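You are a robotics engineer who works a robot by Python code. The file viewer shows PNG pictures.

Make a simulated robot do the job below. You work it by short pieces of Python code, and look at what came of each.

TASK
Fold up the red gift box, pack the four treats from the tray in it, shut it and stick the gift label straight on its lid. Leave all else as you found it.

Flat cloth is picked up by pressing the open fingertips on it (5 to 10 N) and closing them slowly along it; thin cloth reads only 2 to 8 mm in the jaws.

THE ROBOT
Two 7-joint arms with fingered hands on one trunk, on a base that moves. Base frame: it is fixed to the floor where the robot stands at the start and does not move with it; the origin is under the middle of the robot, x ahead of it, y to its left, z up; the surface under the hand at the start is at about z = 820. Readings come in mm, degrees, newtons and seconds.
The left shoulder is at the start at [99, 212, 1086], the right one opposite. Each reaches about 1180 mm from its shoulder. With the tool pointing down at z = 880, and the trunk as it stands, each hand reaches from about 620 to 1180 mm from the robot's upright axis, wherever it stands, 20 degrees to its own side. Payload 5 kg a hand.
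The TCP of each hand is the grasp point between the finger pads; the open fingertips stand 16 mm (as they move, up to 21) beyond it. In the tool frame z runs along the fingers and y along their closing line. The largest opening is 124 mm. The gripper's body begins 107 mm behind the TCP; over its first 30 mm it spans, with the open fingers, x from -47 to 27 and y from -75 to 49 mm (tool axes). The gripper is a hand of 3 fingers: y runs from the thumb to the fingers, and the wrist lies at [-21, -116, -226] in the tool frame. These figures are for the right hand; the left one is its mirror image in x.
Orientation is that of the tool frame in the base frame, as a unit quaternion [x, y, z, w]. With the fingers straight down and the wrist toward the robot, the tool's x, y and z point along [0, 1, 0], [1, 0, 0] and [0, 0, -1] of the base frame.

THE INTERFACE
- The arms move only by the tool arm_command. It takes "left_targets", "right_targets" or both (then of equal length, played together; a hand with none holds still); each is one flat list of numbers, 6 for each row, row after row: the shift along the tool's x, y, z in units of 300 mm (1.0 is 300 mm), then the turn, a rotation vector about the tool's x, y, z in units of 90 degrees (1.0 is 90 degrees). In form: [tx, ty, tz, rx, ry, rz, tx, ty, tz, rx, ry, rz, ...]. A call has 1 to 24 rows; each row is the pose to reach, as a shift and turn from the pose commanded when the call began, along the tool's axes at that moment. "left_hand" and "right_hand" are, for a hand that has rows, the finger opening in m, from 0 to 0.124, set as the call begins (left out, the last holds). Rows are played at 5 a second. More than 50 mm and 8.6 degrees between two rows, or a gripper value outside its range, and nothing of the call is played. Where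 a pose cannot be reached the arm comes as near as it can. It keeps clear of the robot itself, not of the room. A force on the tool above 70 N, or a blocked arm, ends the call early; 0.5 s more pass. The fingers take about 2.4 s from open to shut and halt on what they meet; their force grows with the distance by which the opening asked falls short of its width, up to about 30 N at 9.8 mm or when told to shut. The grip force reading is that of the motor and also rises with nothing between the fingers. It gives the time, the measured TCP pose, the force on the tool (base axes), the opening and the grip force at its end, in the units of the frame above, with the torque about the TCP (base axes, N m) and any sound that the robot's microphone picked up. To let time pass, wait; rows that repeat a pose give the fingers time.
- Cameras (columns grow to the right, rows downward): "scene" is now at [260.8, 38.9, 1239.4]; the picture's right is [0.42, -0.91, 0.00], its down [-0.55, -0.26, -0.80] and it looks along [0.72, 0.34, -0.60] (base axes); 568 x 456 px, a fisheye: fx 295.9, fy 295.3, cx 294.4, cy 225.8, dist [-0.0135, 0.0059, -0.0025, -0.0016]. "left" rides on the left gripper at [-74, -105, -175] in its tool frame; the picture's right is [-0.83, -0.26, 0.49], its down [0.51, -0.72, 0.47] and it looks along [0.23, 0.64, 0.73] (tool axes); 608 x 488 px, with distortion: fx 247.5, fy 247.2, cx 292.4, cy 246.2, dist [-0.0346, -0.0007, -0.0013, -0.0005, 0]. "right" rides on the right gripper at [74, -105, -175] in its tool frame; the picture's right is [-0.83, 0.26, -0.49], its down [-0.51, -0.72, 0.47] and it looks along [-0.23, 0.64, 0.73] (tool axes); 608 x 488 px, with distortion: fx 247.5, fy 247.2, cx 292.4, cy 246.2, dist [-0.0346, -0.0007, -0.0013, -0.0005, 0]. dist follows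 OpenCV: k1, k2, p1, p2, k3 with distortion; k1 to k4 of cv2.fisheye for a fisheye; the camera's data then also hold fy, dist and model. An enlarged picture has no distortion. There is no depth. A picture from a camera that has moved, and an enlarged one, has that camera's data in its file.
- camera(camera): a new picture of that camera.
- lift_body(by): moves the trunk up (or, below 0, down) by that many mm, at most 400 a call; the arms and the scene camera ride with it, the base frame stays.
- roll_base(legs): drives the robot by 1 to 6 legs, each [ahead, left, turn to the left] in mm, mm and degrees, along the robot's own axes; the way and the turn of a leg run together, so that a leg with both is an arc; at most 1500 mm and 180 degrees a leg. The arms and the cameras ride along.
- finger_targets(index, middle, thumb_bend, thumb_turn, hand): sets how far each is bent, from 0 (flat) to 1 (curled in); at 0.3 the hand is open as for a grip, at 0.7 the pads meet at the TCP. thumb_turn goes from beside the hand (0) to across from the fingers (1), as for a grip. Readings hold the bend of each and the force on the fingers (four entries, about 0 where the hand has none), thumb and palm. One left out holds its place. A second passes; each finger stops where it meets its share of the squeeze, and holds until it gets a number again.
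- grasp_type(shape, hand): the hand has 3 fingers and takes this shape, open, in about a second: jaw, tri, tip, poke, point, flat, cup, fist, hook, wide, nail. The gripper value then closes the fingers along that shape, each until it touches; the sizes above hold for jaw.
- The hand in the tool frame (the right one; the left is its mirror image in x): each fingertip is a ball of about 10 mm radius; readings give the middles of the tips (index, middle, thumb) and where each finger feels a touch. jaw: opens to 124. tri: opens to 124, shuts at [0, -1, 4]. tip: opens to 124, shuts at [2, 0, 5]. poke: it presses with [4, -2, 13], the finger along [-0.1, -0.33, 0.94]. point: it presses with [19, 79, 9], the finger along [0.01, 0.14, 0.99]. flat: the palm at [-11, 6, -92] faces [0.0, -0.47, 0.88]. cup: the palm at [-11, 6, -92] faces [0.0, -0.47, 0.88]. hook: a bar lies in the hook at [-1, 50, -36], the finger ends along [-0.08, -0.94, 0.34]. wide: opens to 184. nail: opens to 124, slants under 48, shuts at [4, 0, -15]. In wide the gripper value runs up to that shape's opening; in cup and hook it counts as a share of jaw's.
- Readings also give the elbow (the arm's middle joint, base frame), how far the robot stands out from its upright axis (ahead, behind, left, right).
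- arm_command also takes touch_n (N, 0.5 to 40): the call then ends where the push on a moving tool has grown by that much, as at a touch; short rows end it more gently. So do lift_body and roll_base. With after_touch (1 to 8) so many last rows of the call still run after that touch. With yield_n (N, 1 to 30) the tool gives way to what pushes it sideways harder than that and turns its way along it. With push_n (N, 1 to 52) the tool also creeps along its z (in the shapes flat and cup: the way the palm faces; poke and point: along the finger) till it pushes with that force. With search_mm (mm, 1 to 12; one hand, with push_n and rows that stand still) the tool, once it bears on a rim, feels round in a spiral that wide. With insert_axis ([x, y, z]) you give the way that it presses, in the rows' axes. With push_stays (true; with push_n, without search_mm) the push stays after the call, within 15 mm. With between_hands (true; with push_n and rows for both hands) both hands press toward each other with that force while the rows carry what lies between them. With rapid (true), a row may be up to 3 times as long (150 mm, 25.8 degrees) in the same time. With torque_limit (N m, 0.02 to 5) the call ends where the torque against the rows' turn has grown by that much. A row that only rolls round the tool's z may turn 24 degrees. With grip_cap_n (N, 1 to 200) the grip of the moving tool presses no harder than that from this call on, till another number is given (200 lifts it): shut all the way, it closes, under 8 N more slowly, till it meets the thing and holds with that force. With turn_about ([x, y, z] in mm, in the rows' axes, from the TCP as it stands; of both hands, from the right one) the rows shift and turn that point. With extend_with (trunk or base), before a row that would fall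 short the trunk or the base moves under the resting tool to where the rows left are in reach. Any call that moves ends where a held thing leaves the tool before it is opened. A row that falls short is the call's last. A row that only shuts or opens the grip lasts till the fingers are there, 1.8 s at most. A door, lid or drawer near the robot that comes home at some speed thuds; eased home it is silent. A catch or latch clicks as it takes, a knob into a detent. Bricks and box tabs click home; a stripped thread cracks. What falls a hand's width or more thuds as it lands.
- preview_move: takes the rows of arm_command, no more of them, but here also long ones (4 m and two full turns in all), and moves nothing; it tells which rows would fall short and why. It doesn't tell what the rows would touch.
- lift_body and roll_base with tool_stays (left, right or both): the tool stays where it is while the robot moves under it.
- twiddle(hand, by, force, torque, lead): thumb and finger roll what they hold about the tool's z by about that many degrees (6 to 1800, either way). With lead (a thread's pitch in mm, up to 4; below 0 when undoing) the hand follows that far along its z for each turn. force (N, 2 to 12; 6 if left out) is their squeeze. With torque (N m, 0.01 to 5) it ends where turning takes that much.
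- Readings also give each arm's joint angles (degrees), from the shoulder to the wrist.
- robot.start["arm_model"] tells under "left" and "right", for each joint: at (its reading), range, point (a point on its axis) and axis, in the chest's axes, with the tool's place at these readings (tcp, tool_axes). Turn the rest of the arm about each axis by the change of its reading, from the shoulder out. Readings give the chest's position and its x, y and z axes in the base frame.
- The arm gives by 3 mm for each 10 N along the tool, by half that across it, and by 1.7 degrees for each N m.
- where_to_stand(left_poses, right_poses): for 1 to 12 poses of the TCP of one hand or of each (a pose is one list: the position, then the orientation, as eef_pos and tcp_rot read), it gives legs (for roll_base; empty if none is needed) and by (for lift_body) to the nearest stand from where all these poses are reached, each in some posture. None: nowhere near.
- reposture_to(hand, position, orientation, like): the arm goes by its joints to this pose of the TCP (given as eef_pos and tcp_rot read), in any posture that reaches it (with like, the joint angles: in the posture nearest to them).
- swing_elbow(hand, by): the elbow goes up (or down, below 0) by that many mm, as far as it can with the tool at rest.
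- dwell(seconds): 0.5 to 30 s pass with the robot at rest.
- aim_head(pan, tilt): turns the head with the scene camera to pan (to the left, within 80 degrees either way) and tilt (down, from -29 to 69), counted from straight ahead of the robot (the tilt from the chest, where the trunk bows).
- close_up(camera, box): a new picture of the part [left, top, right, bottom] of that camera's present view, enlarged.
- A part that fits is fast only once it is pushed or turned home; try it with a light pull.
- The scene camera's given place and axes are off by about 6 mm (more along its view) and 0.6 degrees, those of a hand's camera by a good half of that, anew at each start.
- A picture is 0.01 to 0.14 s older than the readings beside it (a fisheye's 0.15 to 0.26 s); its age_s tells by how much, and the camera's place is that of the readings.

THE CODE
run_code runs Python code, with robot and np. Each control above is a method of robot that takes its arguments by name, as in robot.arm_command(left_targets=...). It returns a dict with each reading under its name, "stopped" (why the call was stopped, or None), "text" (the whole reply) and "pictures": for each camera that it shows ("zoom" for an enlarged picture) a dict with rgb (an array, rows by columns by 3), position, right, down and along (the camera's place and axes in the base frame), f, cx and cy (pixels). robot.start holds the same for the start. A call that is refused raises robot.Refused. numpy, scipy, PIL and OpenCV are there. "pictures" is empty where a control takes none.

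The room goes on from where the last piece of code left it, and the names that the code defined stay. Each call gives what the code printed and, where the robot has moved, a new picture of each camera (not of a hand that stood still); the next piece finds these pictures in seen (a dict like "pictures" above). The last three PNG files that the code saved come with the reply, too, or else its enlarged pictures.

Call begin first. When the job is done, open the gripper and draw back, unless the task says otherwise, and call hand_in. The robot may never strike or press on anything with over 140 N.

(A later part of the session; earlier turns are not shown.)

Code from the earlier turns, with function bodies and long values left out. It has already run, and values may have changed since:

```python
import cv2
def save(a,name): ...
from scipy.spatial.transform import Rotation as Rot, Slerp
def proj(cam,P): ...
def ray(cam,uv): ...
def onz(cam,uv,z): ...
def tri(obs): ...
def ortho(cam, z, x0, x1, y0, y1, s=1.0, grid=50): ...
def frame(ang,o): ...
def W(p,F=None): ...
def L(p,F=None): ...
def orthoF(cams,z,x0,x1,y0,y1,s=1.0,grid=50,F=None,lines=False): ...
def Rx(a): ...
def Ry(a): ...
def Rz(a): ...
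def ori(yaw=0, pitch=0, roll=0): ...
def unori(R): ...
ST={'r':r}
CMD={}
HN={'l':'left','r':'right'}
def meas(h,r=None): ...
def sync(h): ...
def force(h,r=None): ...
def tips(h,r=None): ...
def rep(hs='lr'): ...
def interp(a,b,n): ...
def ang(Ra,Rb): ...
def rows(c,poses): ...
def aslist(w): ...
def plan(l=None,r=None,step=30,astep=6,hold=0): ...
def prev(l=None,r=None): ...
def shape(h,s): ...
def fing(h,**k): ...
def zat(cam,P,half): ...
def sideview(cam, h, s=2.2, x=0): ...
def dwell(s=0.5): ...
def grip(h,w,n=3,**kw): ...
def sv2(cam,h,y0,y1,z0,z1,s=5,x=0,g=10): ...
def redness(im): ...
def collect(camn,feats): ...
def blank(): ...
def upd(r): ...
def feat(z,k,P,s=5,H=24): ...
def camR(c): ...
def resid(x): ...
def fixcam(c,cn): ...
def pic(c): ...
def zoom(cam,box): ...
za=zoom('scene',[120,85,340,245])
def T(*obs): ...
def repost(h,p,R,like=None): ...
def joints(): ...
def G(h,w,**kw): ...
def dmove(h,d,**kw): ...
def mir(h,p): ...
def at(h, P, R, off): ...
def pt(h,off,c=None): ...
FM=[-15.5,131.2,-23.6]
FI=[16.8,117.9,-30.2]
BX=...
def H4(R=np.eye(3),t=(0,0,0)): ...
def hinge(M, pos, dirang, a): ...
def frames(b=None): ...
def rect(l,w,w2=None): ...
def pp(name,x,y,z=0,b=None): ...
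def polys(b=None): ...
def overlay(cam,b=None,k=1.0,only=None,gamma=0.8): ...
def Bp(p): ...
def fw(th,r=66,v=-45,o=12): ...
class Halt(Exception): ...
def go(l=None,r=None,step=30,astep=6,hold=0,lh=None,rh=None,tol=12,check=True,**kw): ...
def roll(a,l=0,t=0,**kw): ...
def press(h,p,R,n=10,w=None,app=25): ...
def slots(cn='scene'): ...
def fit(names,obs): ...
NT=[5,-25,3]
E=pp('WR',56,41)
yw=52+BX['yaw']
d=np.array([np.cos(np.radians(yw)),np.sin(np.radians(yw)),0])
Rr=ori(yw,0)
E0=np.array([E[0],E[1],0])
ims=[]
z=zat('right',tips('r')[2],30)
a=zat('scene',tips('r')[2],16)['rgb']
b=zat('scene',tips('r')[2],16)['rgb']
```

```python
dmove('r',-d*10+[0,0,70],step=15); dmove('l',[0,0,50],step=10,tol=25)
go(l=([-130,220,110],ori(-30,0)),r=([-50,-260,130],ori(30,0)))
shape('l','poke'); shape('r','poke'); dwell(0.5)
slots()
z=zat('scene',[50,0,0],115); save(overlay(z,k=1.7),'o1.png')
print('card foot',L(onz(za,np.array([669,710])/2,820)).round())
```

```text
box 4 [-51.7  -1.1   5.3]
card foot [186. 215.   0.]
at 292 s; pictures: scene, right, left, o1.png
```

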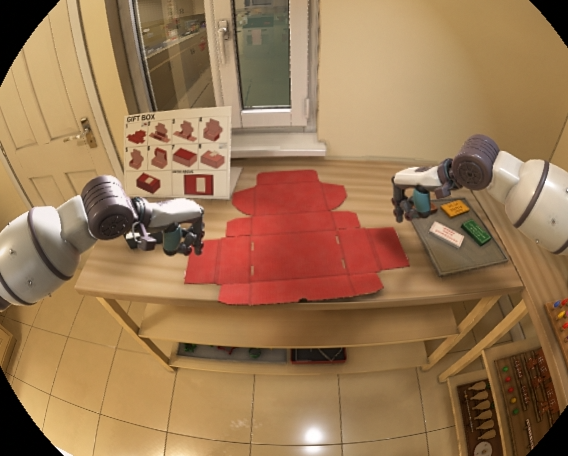

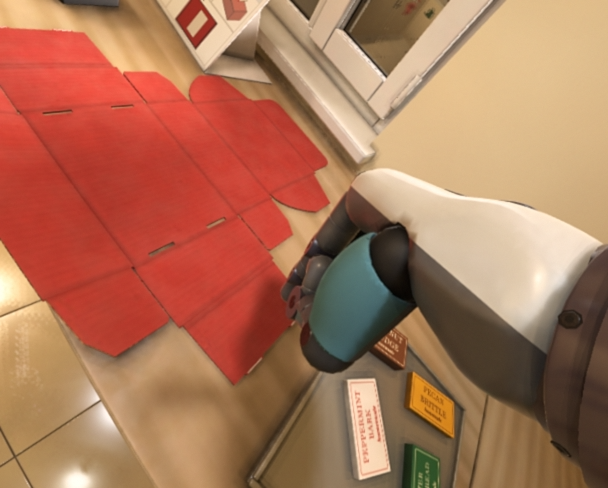

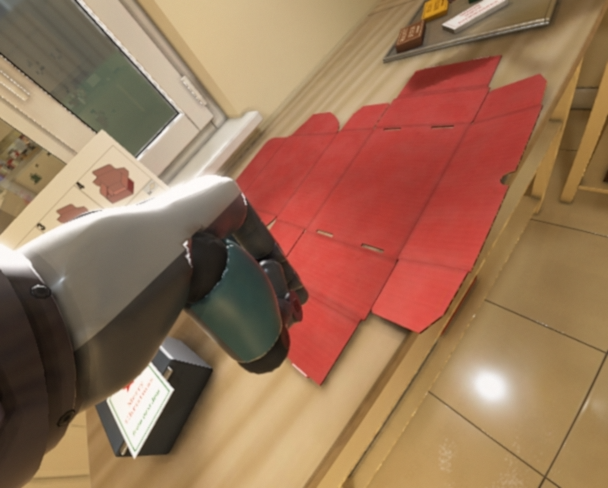

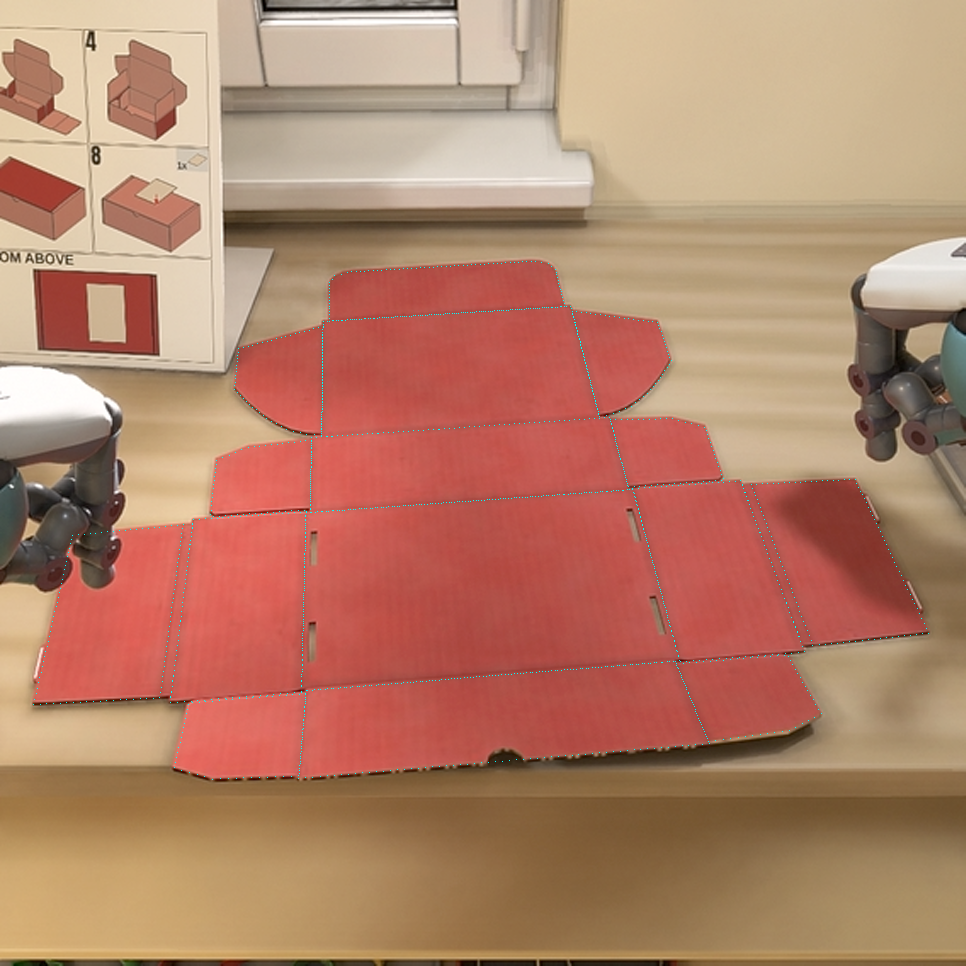

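```python
def pull_side_flaps(u_goal,v=245):
    PL=Bp([76+16,v,0]); PR=Bp([76+16,-v,0])
    go(l=([PL[0],PL[1]+4,45],ori(-20,0)),r=([PR[0],PR[1]-4,45],ori(20,0)))
    go(l=([PL[0],PL[1]+4,22],None),r=([PR[0],PR[1]-4,22],None),step=10)
    for h in 'rl': dmove(h,[0,0,-10],step=1.5,touch_n=2.5)
    rep()
    z={h:min(CMD[h][0][2],16)-0.5 for h in 'lr'}
    go(l=([min(u_goal+83,PL[0]),PL[1]+4,z['l']],None),r=([u_goal+83,PR[1]-4,z['r']],None),step=3); rep()
    go(l=(CMD['l'][0]+[5,0,0],None),r=(CMD['r'][0]+[5,0,0],None),step=4)
    go(l=(CMD['l'][0]+[0,0,70],None),r=(CMD['r'][0]+[0,0,70],None),step=15)
    BX.update(u=u_goal,yaw=0); slots()
pull_side_flaps(-68)
z=zat('scene',[50,0,0],115); save(overlay(z,k=1.5),'o1.png')
```

```text
>> stopped in row 7 (right hand): the force on the tool changed by as much as was asked; the commanded pose now lies on the row's line, as far along as the tool got
l t 299.0 p [ 18.  257.5  20.4] ypr [-20.1   3.2  -1.5] F [-0.1 -0.5 -0.2] w 0.0 ff [0.0, 0.0, 0.1, 0.1, 0.0, 0.0] tips [[17.3, 252.8, 17.1], [15.8, 273.5, 76.7], [8.2, 253.7, 70.5]]
r t 299.0 p [  64.5 -239.3   15.8] ypr [20.  -0.2 -0.2] F [-0.   0.5 -0.5] w 0.0 ff [0.0, 0.0, 0.1, 0.1, 0.0, 0.0] tips [[63.1, -234.7, 11.0], [64.8, -253.0, 73.0], [56.9, -232.0, 65.9]]
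l t 302.8 p [ 16.1 258.3  18.7] ypr [-20.1   3.2  -1.5] F [ 0.   0.1 -0.8] w 0.0 ff [0.1, 0.1, 0.0, 0.0, 0.1, 0.0] tips [[15.5, 253.6, 15.4], [14.0, 274.3, 75.0], [6.3, 254.5, 68.8]]
r t 302.8 p [  12.9 -240.4   14.3] ypr [20.  -0.1 -0.2] F [0.7 0.8 3.5] w 0.0 ff [3.4, 0.0, 0.1, 0.1, 0.1, 0.1] tips [[13.1, -236.0, 9.4], [13.2, -254.1, 71.4], [5.3, -233.1, 64.4]]
box 4 [-62.6   4.4   1.4]
at 305 s; pictures: scene, right, left, o1.png
```

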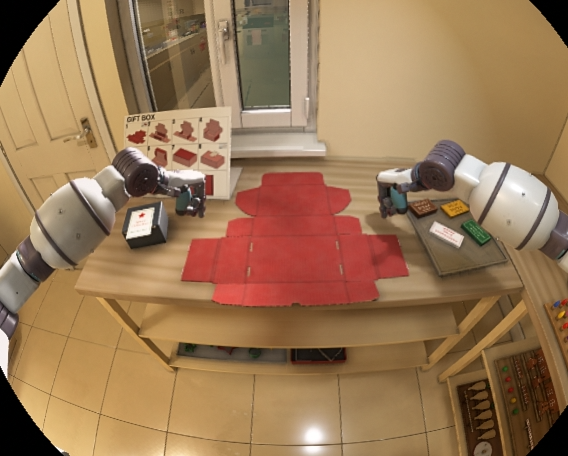

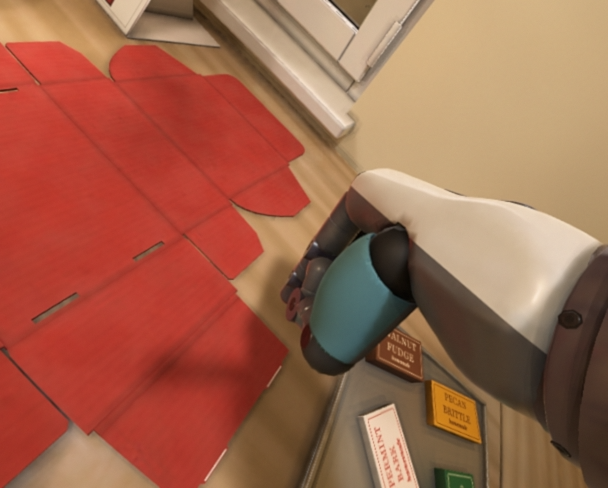

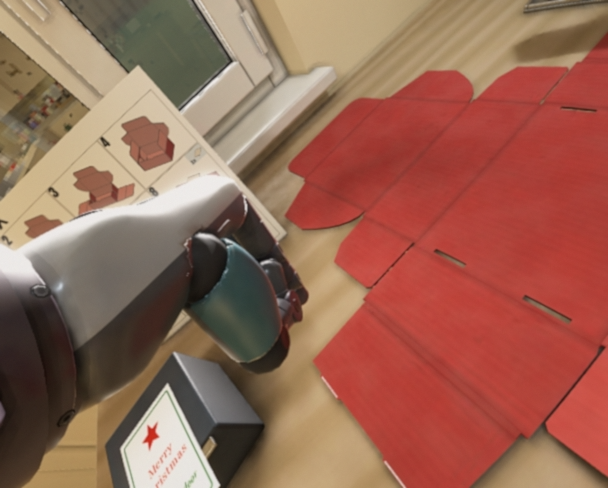

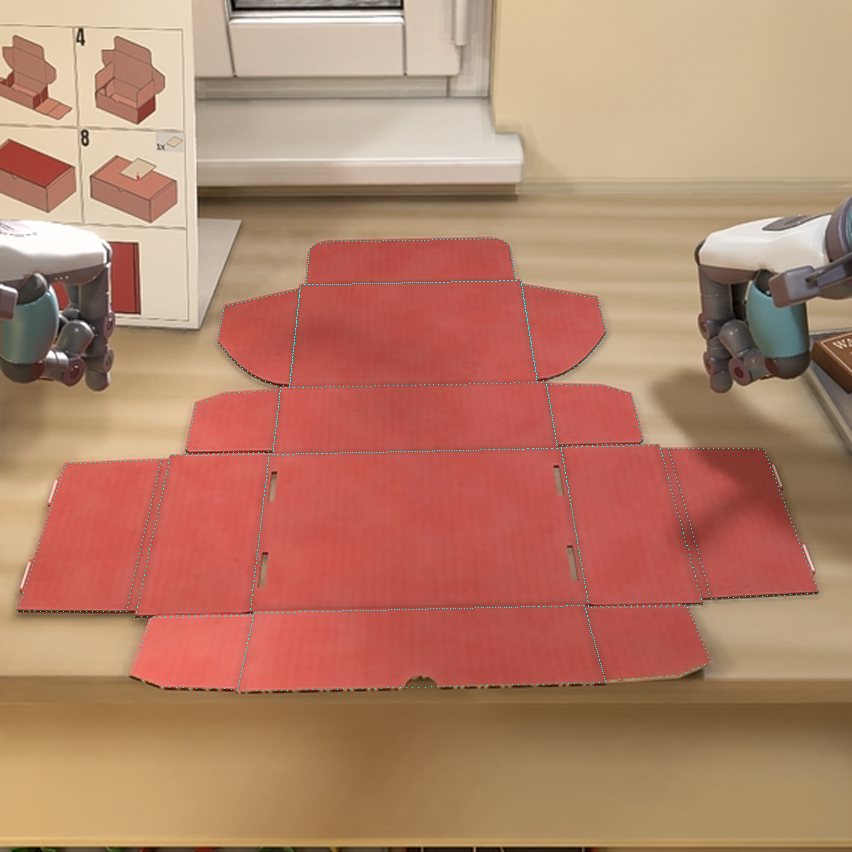

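```python
def isfree(h): return max(ST['r'][HN[h]+'_finger forces'])<0.35 and np.linalg.norm(force(h))<2.2
def resync(hs='lr'):
    def bad(h): p,R=meas(h); return isfree(h) and (np.linalg.norm(p-CMD[h][0])>3.0 or ang(R,CMD[h][1])>0.9)
    if any(bad(h) for h in hs):
        dwell(0.5)
        for h in hs:
            if bad(h): print('  resync',h,(meas(h)[0]-CMD[h][0]).round(1),round(ang(meas(h)[1],CMD[h][1]),1)); sync(h)
_go=go
def go(l=None,r=None,rs=True,**kw):
    ab=[h for h,w in (('l',l),('r',r)) if w is not None]
    if rs: resync(ab)
    return _go(l=l,r=r,**kw)
def dmove(h,d,**kw): return _go(**{h:(CMD[h][0]+np.array(d,float),None)},**kw)
roll(-40)
shape('l','jaw'); shape('r','flat')
go(l=([20,150,90],ori(-60,0)),r=([-200,-250,120],ori(40,0)))
press('l',Bp([108,0,20]),ori(-93+BX['yaw'],0.3),22,w=100,app=50)
def rotB(P,beta):
    h=Bp([79.5,0,1.1]); ax=Rz(BX['yaw'])@[0,1,0]; return h+Rot.from_rotvec(ax*np.radians(beta)).apply(P-h)
Rr=ori(35,5)
P0=fw(24,r=62,v=-28); print(P0)
path=[at('r',rotB(P0,b),Rr,FM) for b in range(0,56,5)]
print([rotB(P0,b).round() for b in (0,20,40,55)])
print(prev(r=[at('r',[-245,-30,60],Rr,FM),at('r',[-245,-30,8],Rr,FM)]+path))
```

```text
base [-802.5   -6.1    0. ] 17.4
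  resync l [ 7.4 -2.3 -7.4] 0.7
  resync r [ 8.3  0.3 -6.9] 0.6
  >> stopped in row 7 (left hand): the force on the tool changed by as much as was asked; the commanded pose now lies on the row's line, as far along as the tool got
l t 317.5 p [44.1  6.9 18.1] ypr [-91.6   0.8   0.8] F [ 0.6  1.8 23.1] w 101.7 ff [0.0, 14.3, 0.0, 0.0, 8.4, 0.1] tips [[34.7, -53.2, 13.4], [57.6, -52.6, 13.4], [45.8, 68.0, 13.1]]
[-202.91952595  -26.97027774   15.35512638]
[array([-203.,  -27.,   15.]), array([-185.,  -27.,   90.]), array([-142.,  -25.,  154.]), array([-97., -24., 190.])]
right hand would fall short: row 1 (row 1: joint 4 at its end (1 is at the shoulder); short by 19.0 mm and 1.0 degrees; another posture of the arm reaches the last pose; with extend_with the robot looks for a place from which the rows are in reach)
right fingertips at the last pose, as now bent (base frame): [[744.0, 23.0, 1011.0], [776.0, 14.0, 1006.0], [686.0, 6.0, 1040.0]]
at 317 s; pictures: scene, right, left
```

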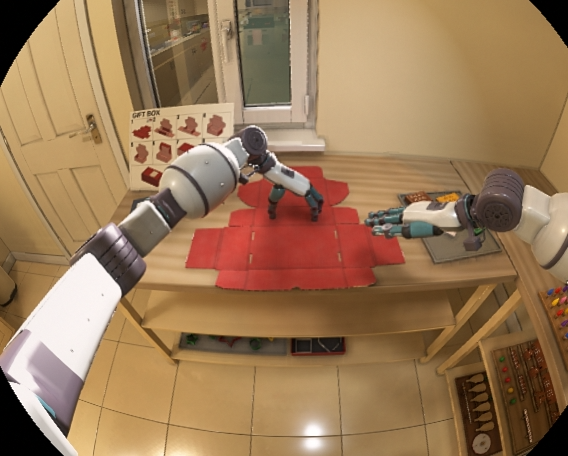

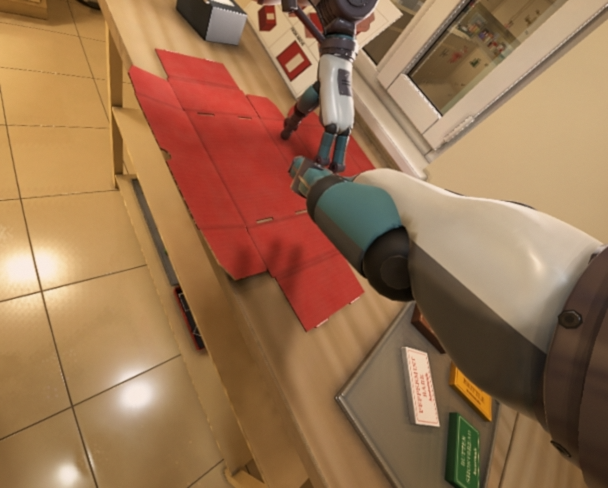

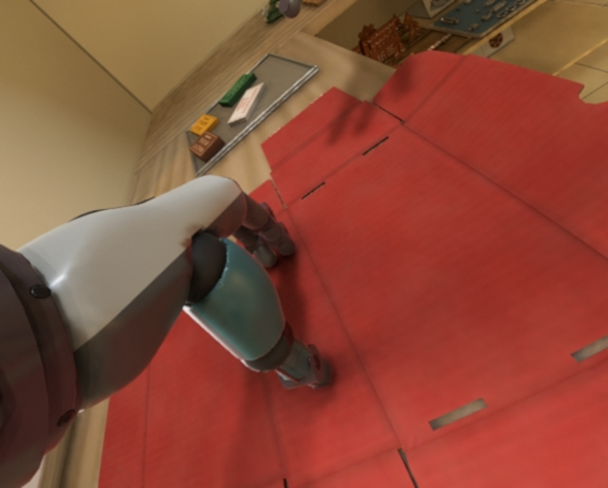

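```python
def roll(a,l=0,t=0,**kw):
    upd(robot.roll_base(legs=[[a,l,t]],**kw)); r=dwell(1.0); sync('l'); sync('r'); x=r['robot x, y, heading']; print('base',L([x[0],x[1],820]).round(1),x[2]); return r
Rr=ori(45,18)
path=[at('r',rotB(P0,b),Rr,FM) for b in range(0,56,5)]
t=prev(r=[at('r',[-245,-60,70],Rr,FM),at('r',[-245,-60,12],Rr,FM)]+path); print(t)
go(r=[at('r',[-245,-60,70],Rr,FM),at('r',[-240,-55,13],Rr,FM)],step=20)
go(r=at('r',[P0[0],P0[1],13],Rr,FM),step=5,hold=2); print(force('r'),ST['r']['right_finger forces'])
go(r=path[:6],step=7,hold=2); print(force('r'),ST['r']['right_finger forces'],force('l'))
```

```text
every row is in reach
right fingertips at the last pose, as now bent (base frame): [[744.0, 18.0, 1008.0], [777.0, 15.0, 1006.0], [687.0, -14.0, 1025.0]]
[-0.15509168 -0.16107939 -0.1       ] [0.0, 0.7, 0.1, 0.0, 0.0, 0.0]
[-0.98432172  0.20275785 -1.9       ] [0.1, 1.6, 0.1, 0.1, 0.0, 0.0] [ 1.36600434  1.35426442 20.2       ]
at 328 s; pictures: scene, right, left
```

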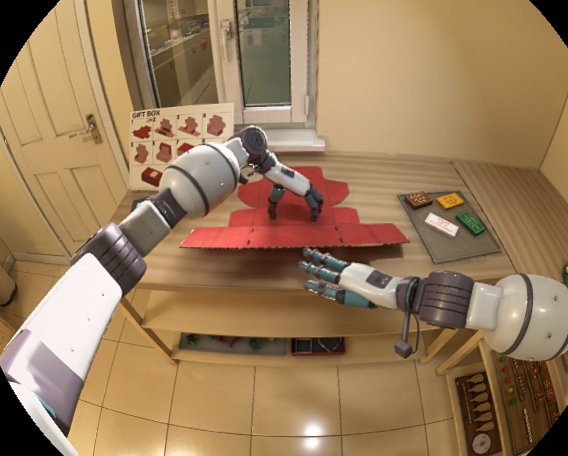

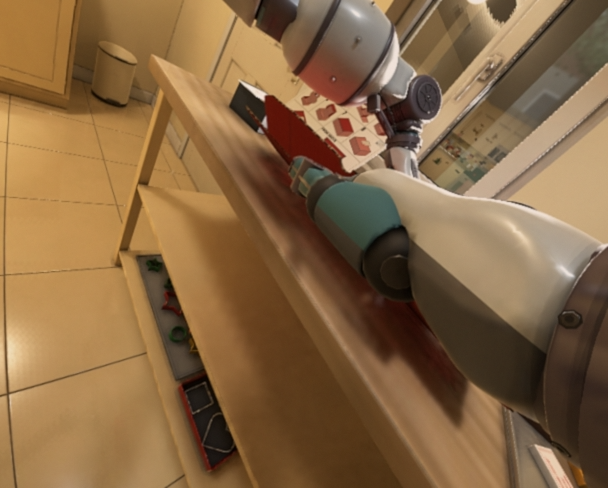

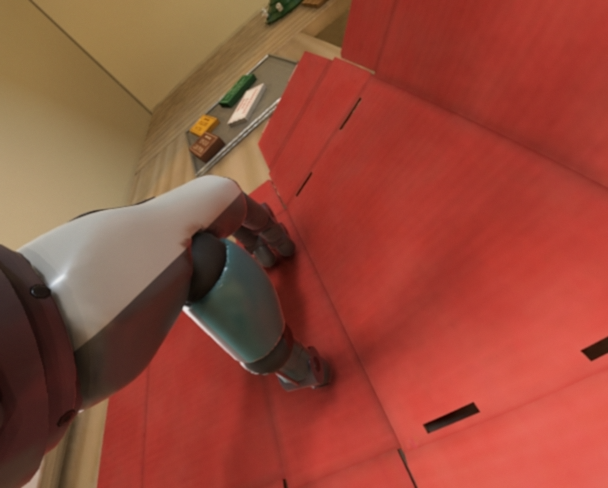

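```python
def segd(P,a,b):
    t=np.clip((P-a)@(b-a)/((b-a)@(b-a)),0,1); return np.linalg.norm(P-(a+t[...,None]*(b-a)),axis=-1)
def dense(b=None,names=None):
    out=[]
    for n,P in polys(b).items():
        if names and n not in names: continue
        for i in range(len(P)): out.append(np.linspace(P[i],P[(i+1)%len(P)],12))
    return np.concatenate(out)
wr=pt('l',[-21,-116,-226]); el=L(ST['r']['left_elbow']); cam=pt('l',[74,-105,-175]); print(wr.round(),el.round(),cam.round())
for b in (45,50,55,60):
    Q=np.array([rotB(q,b) for q in dense(dict(BX,F=26),['base','F','FL','SL','IL'])])
    print(b,segd(Q,wr,el).min().round(),np.linalg.norm(Q-cam,axis=1).min().round())
go(r=path[6:10],step=7,hold=2); print(force('r'),ST['r']['right_finger forces'],force('l'))
```

```text
[ 66. 125. 243.] [-320.  333.  238.] [-29. 116. 191.]
45 70.0 91.0
50 57.0 74.0
55 45.0 58.0
60 33.0 41.0
[-1.38995518 -0.08958013 -1.8       ] [0.0, 2.1, 0.1, 0.0, 0.0, 0.1] [ 0.88887163 -0.17293706 19.7       ]
at 332 s; pictures: scene, right
```

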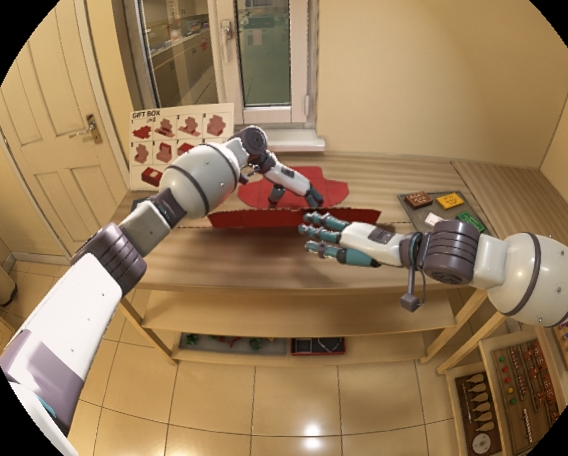

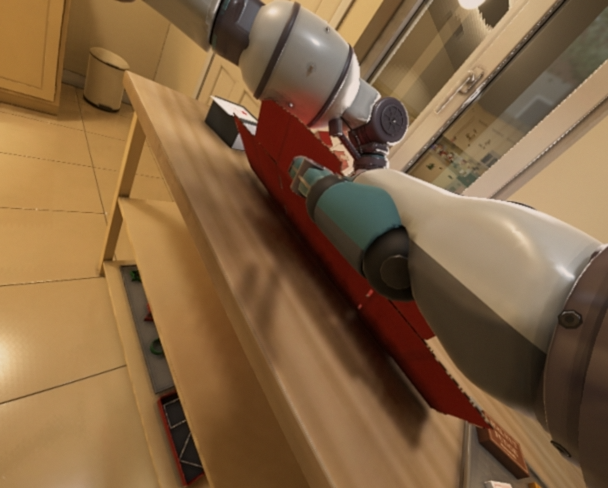

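```python
upd(robot.swing_elbow(hand='left',by=150)); rep('l'); joints()
wr=pt('l',[-21,-116,-226]); el=L(ST['r']['left_elbow'])
cl={}
for b in (50,55,60):
    Q=np.array([rotB(q,b) for q in dense(dict(BX,F=26),['base','F','FL','SL','IL'])])
    cl[b]=segd(Q,wr,el).min().round(); print(b,cl[b],np.linalg.norm(Q-cam,axis=1).min().round())
if cl[55]>68:
    go(r=path[10:12],step=7,hold=2); print(force('r'),ST['r']['right_finger forces'],force('l'))
a=pic('right')['rgb']
go(r=[at('r',rotB(P0,b)+[-8,0,-4],Rr,FM) for b in (50,40,30,20)],step=10); go(r=at('r',[-245,-60,70],Rr,FM),step=10); dwell(0.5)
print(force('r'),ST['r']['right_finger forces'],force('l')); save(a,'o1.png')
```

```text
l t 333.8 p [44.   6.8 17.9] ypr [-91.6   0.7   0.6] F [ 0.5 -1.2 19.4] w 98.7 ff [0.4, 11.4, 0.1, 0.0, 8.1, 0.0] tips [[34.4, -52.8, 13.3], [58.5, -52.6, 14.9], [45.5, 69.1, 14.4]]
left [109.3, 21.6, -108.4, 59.4, 134.6, -51.9, -73.6] elbow [-284.  351.  388.]
right [75.0, 63.6, -69.5, 132.7, 39.8, -39.6, 33.6] elbow [-541. -633.  300.]
50 113.0 74.0
55 96.0 58.0
60 80.0 41.0
[-0.55473743 -0.76958845 -0.7       ] [0.0, 1.2, 0.0, 0.0, 0.0, 0.1] [ 0.68000832  0.83521775 20.1       ]
[-0.08347468 -0.60252135  0.3       ] [0.0, 0.1, 0.1, 0.1, 0.1, 0.1] [5.86995975e-03 1.36013438e+00 2.01000000e+01]
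at 342 s; pictures: scene, right, o1.png
```

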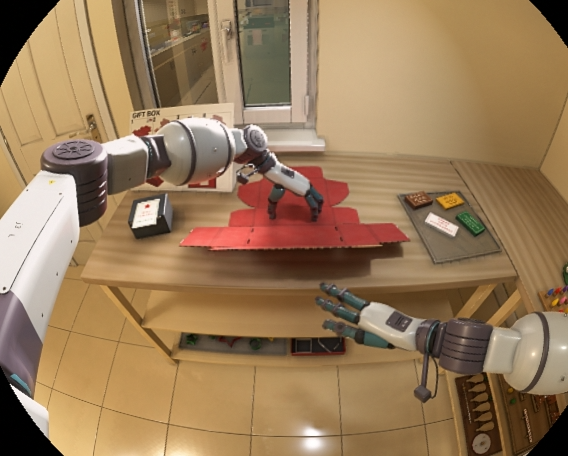

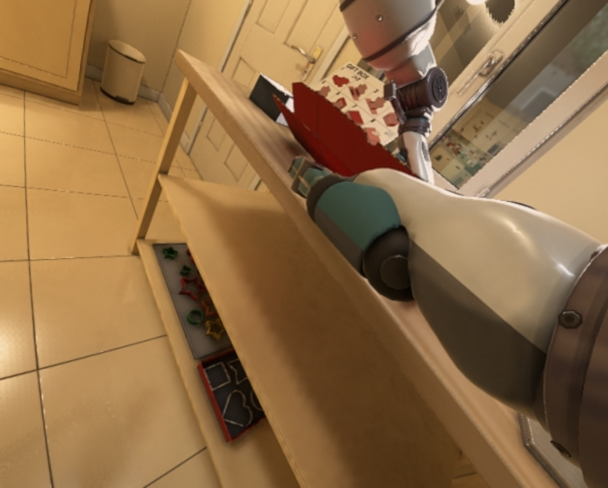

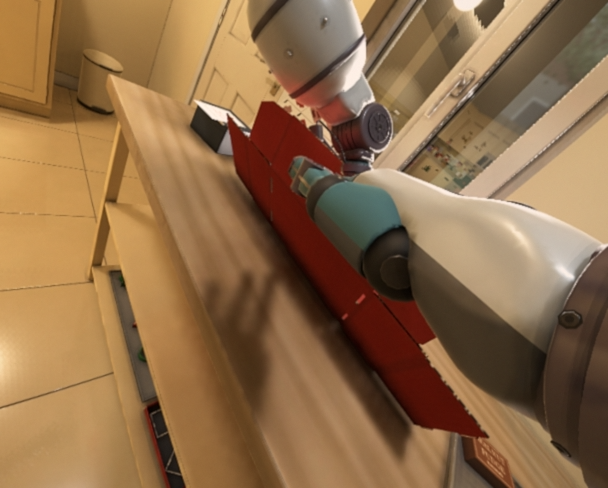

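```python
go(r=([-250,-330,130],ori(45,10)))
dmove('l',[0,0,22],step=3,tol=25); dwell(0.5); rep('l')
go(l=([30,20,130],None),step=12); go(l=([-40,120,210],ori(-60,0))); dwell(0.5)
z=zat('scene',[50,0,0],115); save(overlay(z,k=1.5),'o1.png')
```

```text
l t 347.2 p [44.   8.  28.7] ypr [-91.6   0.3   0.2] F [ 0.2 -0.3 -0.7] w 100.2 ff [0.0, 0.1, 0.1, 0.0, 0.0, 0.0] tips [[34.1, -51.6, 23.8], [58.2, -51.4, 23.6], [45.9, 69.0, 26.0]]
at 352 s; pictures: scene, right, left, o1.png
```

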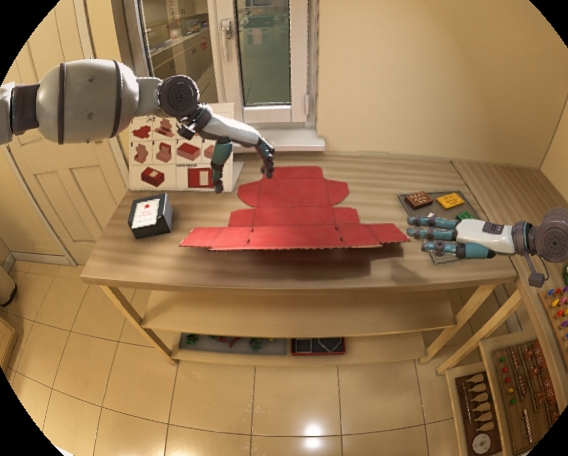

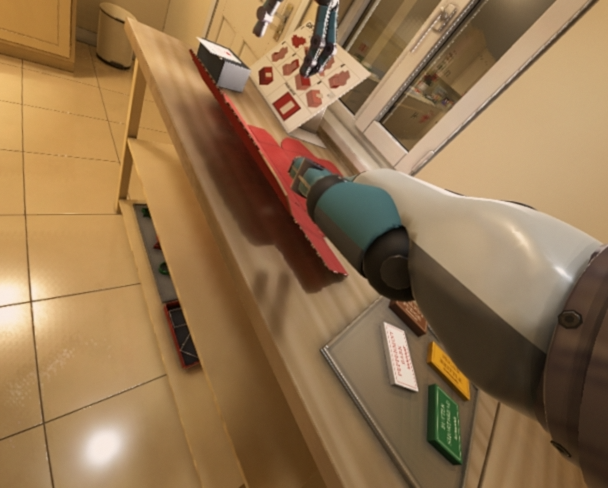

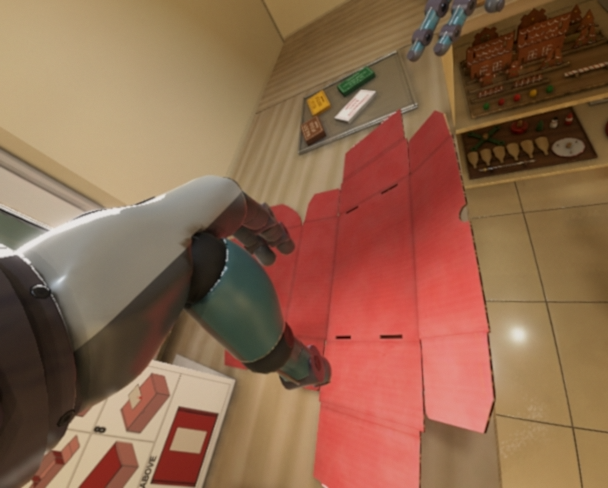

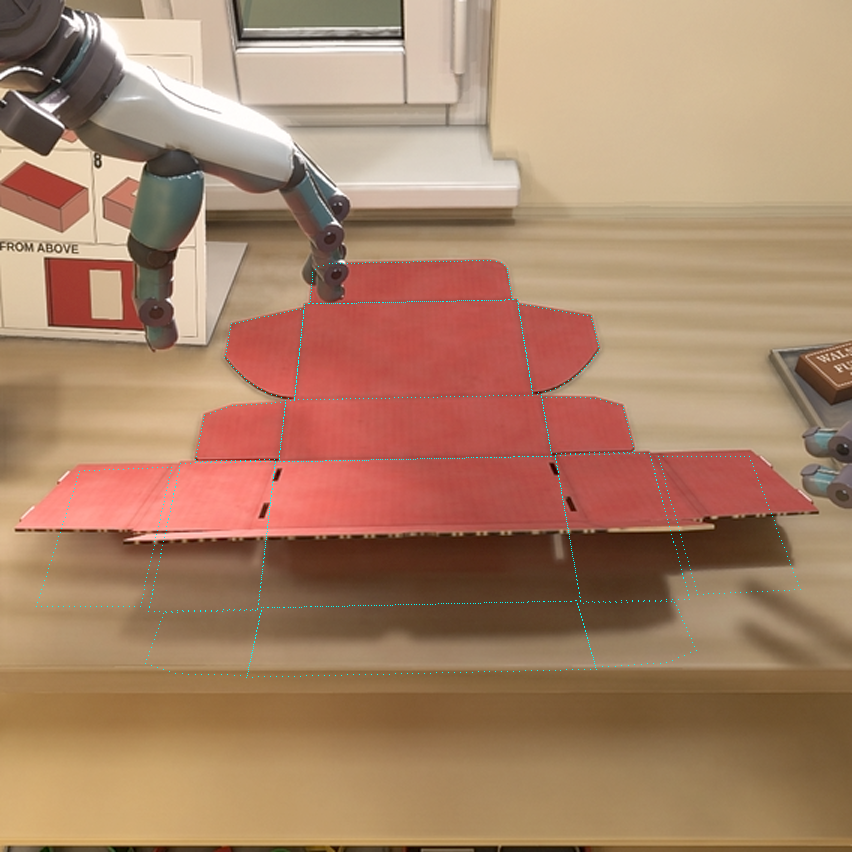

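```python
Rl=ori(-62+BX['yaw'],0.3)
go(l=(Bp([-12,50,125]),Rl),lh=100); go(l=(Bp([-14,50,80]),Rl),step=8)
go(l=[(Bp([-22,50,55]),Rl),(Bp([-28,50,32]),Rl)],step=4,rs=False)
dmove('l',[0,0,-20],step=2,touch_n=4)
for i in range(4):
    f=force('l')[2] if i else 1
    if f>19: break
    dmove('l',[0,0,-min(6,(22-f)*0.55)],hold=2,tol=20)
rep('l'); slots(); BX['B']=27
z=zat('scene',[50,0,0],115); save(overlay(z,k=1.5),'o1.png')
```

```text
>> stopped in row 9 (left hand): the force on the tool changed by as much as was asked; the commanded pose now lies on the row's line, as far along as the tool got
l t 362.2 p [-91.9  52.5  19. ] ypr [-60.5   0.9   0.5] F [-1.9  0.6 21.2] w 102.7 ff [0.0, 14.4, 0.0, 0.0, 6.7, 0.0] tips [[-69.5, -3.6, 14.8], [-48.7, 9.2, 15.2], [-122.3, 106.7, 14.9]]
box 2 [-63.8   3.9   1.5]
at 362 s; pictures: scene, left, o1.png
```

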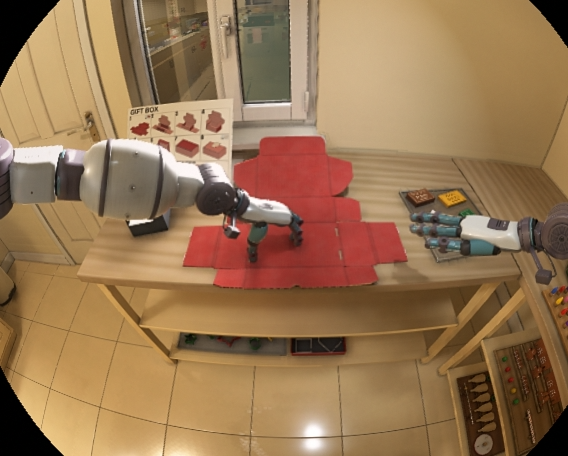

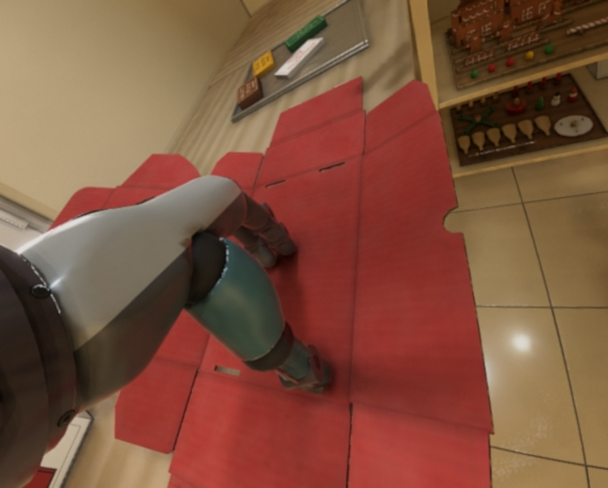

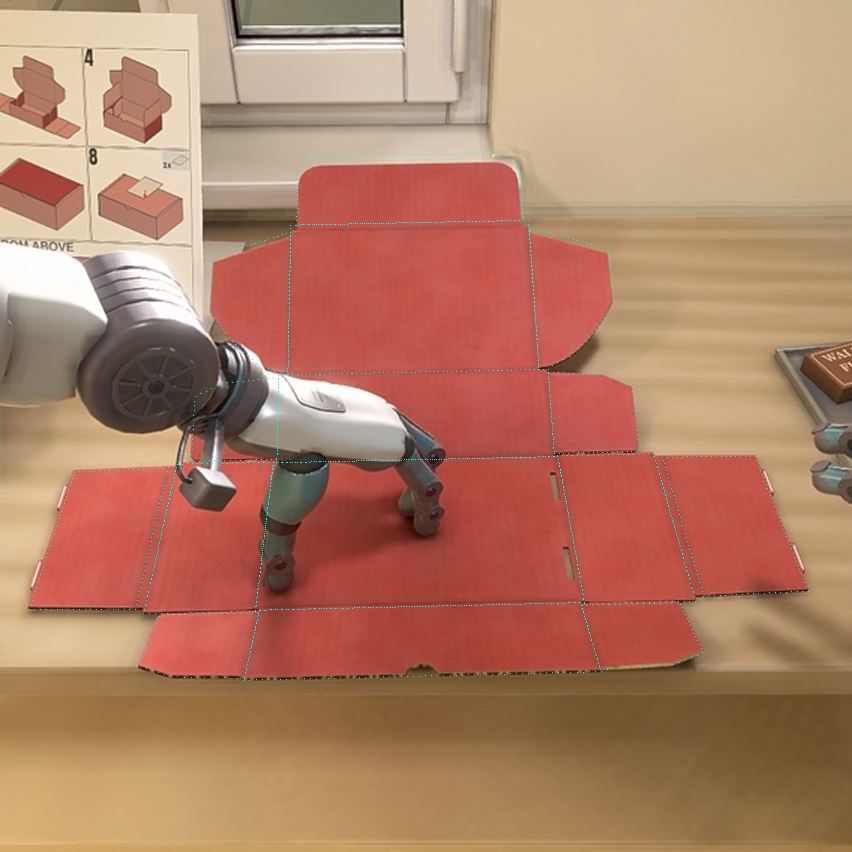

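```python
BX['LID']=-2
go(r=([-200,-330,170],ori(55,10)))
cl=CMD['l']
upd(robot.roll_base(legs=[[125,0,0]],tool_stays='left')); dwell(1); sync('r'); rep(); joints(); x=ST['r']['robot x, y, heading']; print(L([x[0],x[1],820]))
slots()
def wingpt(th,o=12,fl=1.0): return pp('WR',50,97,-o,dict(BX,B=th,LID=-2+8*fl,WR=12*fl))
def yawf(th): return np.interp(th,[27,85],[88,110])
P1=[at('r',wingpt(27,22,0)+[0,-60,25],ori(88,15),FI),at('r',wingpt(27,22,0),ori(88,15),FI)]
P2=[at('r',wingpt(th),ori(yawf(th),15),FI) for th in range(30,91,5)]
print(wingpt(27,22,0).round(),[wingpt(t).round() for t in (30,60,90)])
print(prev(r=P1+P2))
```

```text
l t 367.3 p [-90.8  52.   18.2] ypr [-60.7   0.5   0.5] F [ 0.7 -1.2  3.9] w 99.3 ff [0.0, 0.0, 0.0, 0.0, 3.3, 0.0] tips [[-68.6, -4.2, 13.5], [-47.8, 8.3, 14.4], [-120.7, 101.9, 13.8]]
r t 367.3 p [ -73.2 -331.2  170.1] ypr [54.7 10.4  0.1] F [-0.7 -0.1  0. ] w 0.0 ff [0.0, 0.0, 0.0, 0.0, 0.0, 0.0] tips [[-23.3, -233.0, 216.2], [10.8, -238.6, 217.2], [-82.0, -255.1, 240.2]]
left [118.9, 48.3, -119.7, 121.3, 57.8, -30.5, 27.9] elbow [-267.  541.  434.]
right [70.2, 82.4, -49.0, 118.6, 104.6, -45.3, -29.7] elbow [-526. -688.  385.]
[-677.79406256   -4.87910095    0.        ]
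box 2 [-63.7   3.9   1.5]
[ 191. -152.   60.] [array([ 171., -154.,   99.]), array([ 102., -156.,  161.]), array([  11., -158.,  181.])]
every row is in reach
right fingertips at the last pose, as now bent (base frame): [[922.0, -79.0, 997.0], [937.0, -48.0, 999.0], [926.0, -142.0, 1016.0]]
at 367 s; pictures: scene, right, left, 700_zoom.png, 702_zoom.png, 704_zoom.png
```

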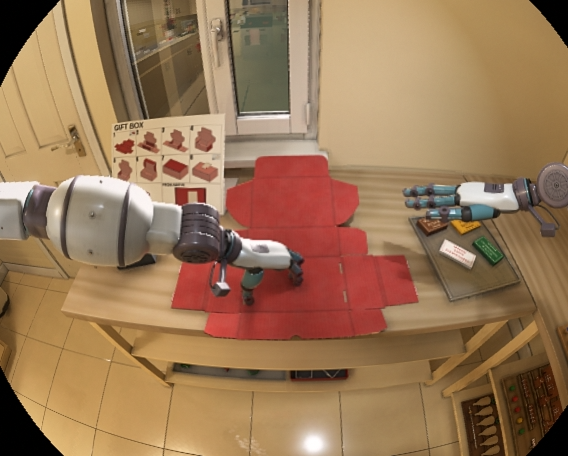

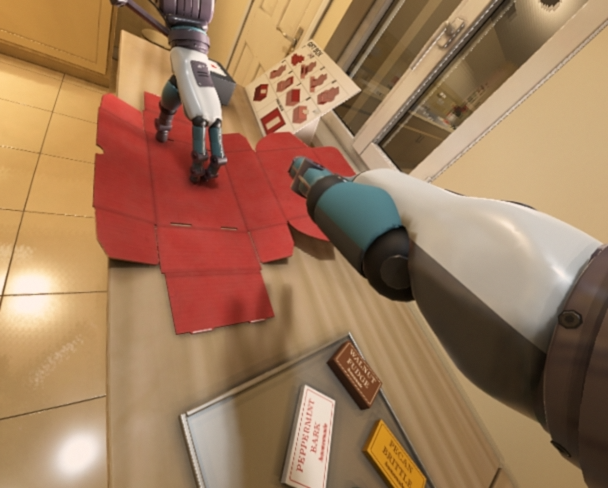

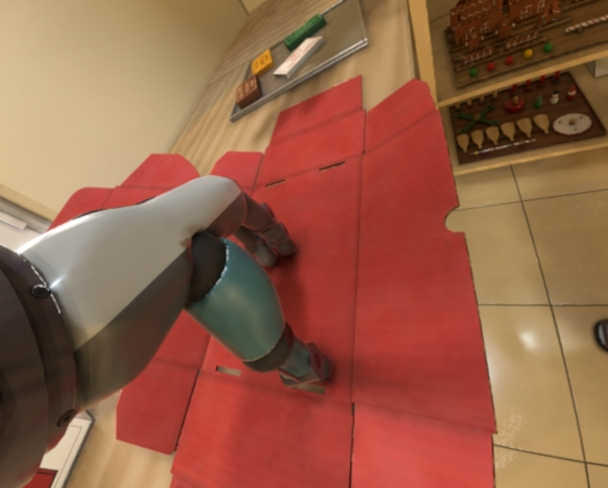

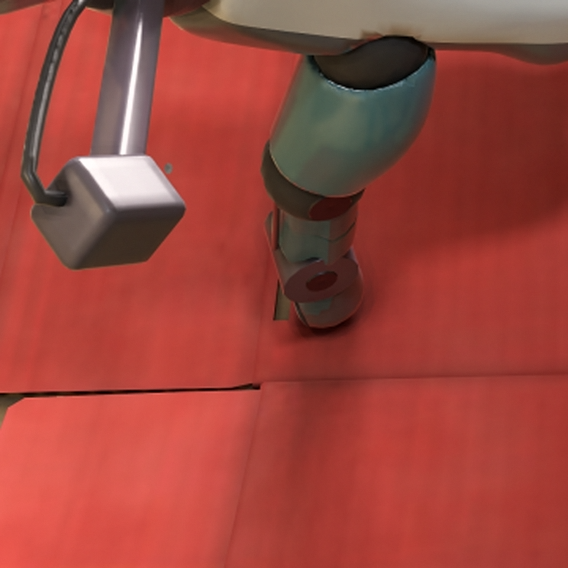

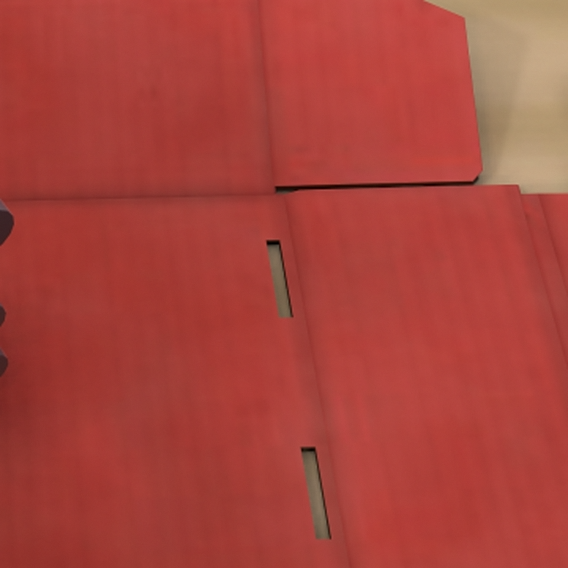

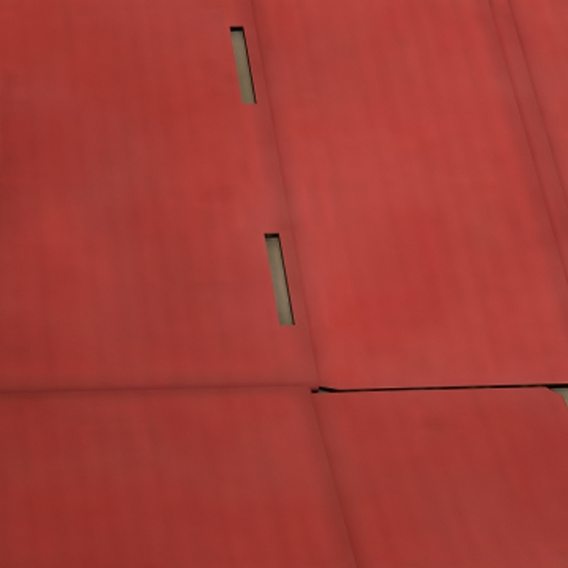

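```python
def load(h,n):
    for i in range(5):
        f=force(h)[2]
        if f>n*0.87: break
        dmove(h,[0,0,-min(6,(n-f)*0.55)],hold=2,tol=25)
    print('hold',h,force(h).round(1),ST['r'][HN[h]+'_finger forces'])
sync('l'); load('l',22)
go(r=[at('r',wingpt(27,22,0)+[0,-80,90],ori(88,15),FI),P1[0]]); go(r=P1[1],step=8,hold=1); print(force('r').round(1),ST['r']['right_finger forces'])
for seg in (P2[:3],P2[3:8],P2[8:12]):
    go(r=seg,step=7,hold=2,rs=False); print(force('r').round(1),ST['r']['right_finger forces'],force('l').round(1))
z=zat('scene',[0,0,100],125); save(overlay(z,dict(BX,B=85,LID=6,WR=12),k=1.5),'o1.png')
```

```text
hold l [ 0.4 -0.3 23.1] [0.0, 10.9, 0.1, 0.0, 11.9, 0.0]
[-0.6 -0.1  0.3] [0.4, 0.1, 0.0, 0.0, 0.1, 0.0]
[ 0.7  0.3 -0.1] [0.8, 0.1, 0.0, 0.0, 0.0, 0.1] [ 0.7  0.8 24. ]
[1.7 0.7 0.1] [1.5, 0.0, 0.1, 0.0, 0.0, 0.1] [-1.   0.  23.8]
[ 1.  -0.5 -1.2] [1.3, 0.0, 0.0, 0.1, 0.0, 0.0] [ 0.3  0.7 23.4]
at 384 s; pictures: scene, right, o1.png
```

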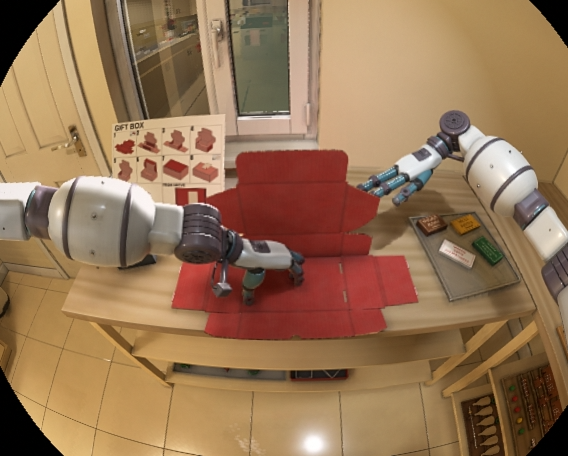

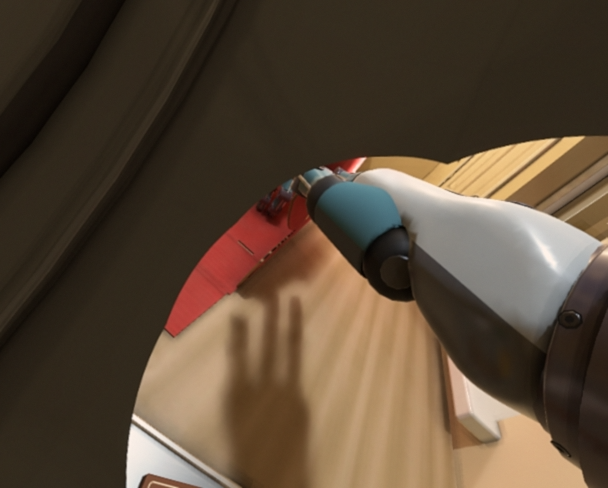

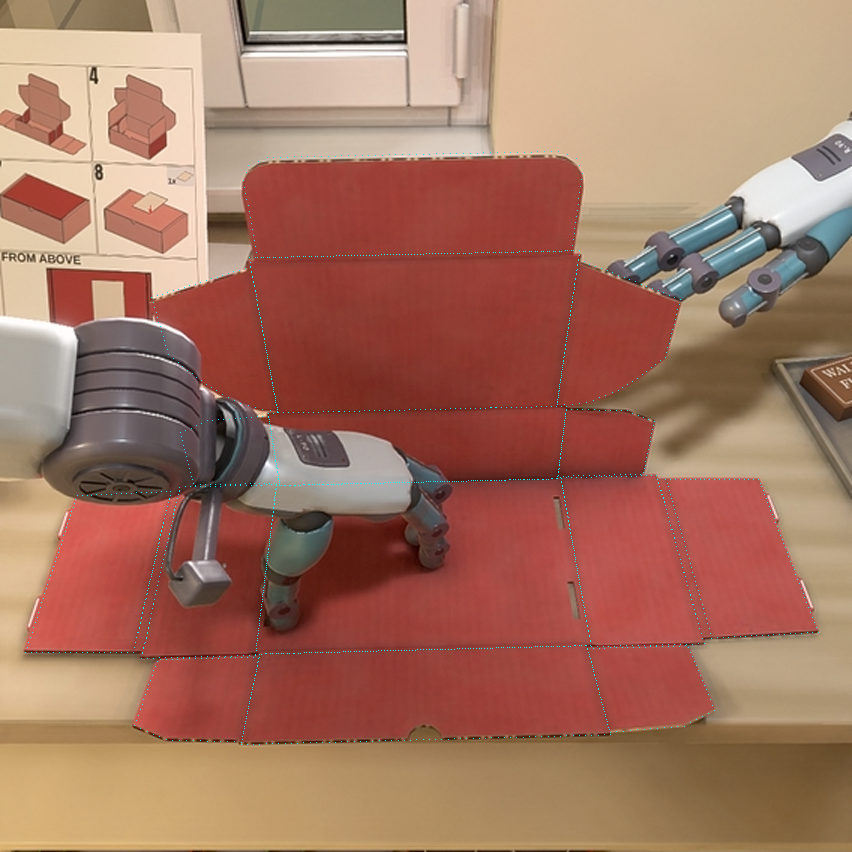

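```python
go(r=[at('r',wingpt(th,14,0.3),ori(yawf(th),15),FI) for th in (80,70,60)],step=10,rs=False)
go(r=at('r',wingpt(58,22,0)+[0,-70,10],ori(90,10),FI),step=15); dwell(0.5)
def redmask(im):
    a=im.astype(np.float32); return ((a[...,0]>1.75*a[...,1])&(a[...,0]>25)&(a[...,2]>0.72*a[...,1]-6))
def view(P=(-20,0,80),half=125,k=1.5,b=None,name='o1.png',cam='scene',ov=True):
    z=zat(cam,P,half); im=overlay(z,b,k=k,only=None if ov else ['none']); save(im,name); return z
BX.update(B=62,LID=-1); z=view()
```

```text
at 389 s; pictures: scene, right, o1.png
```

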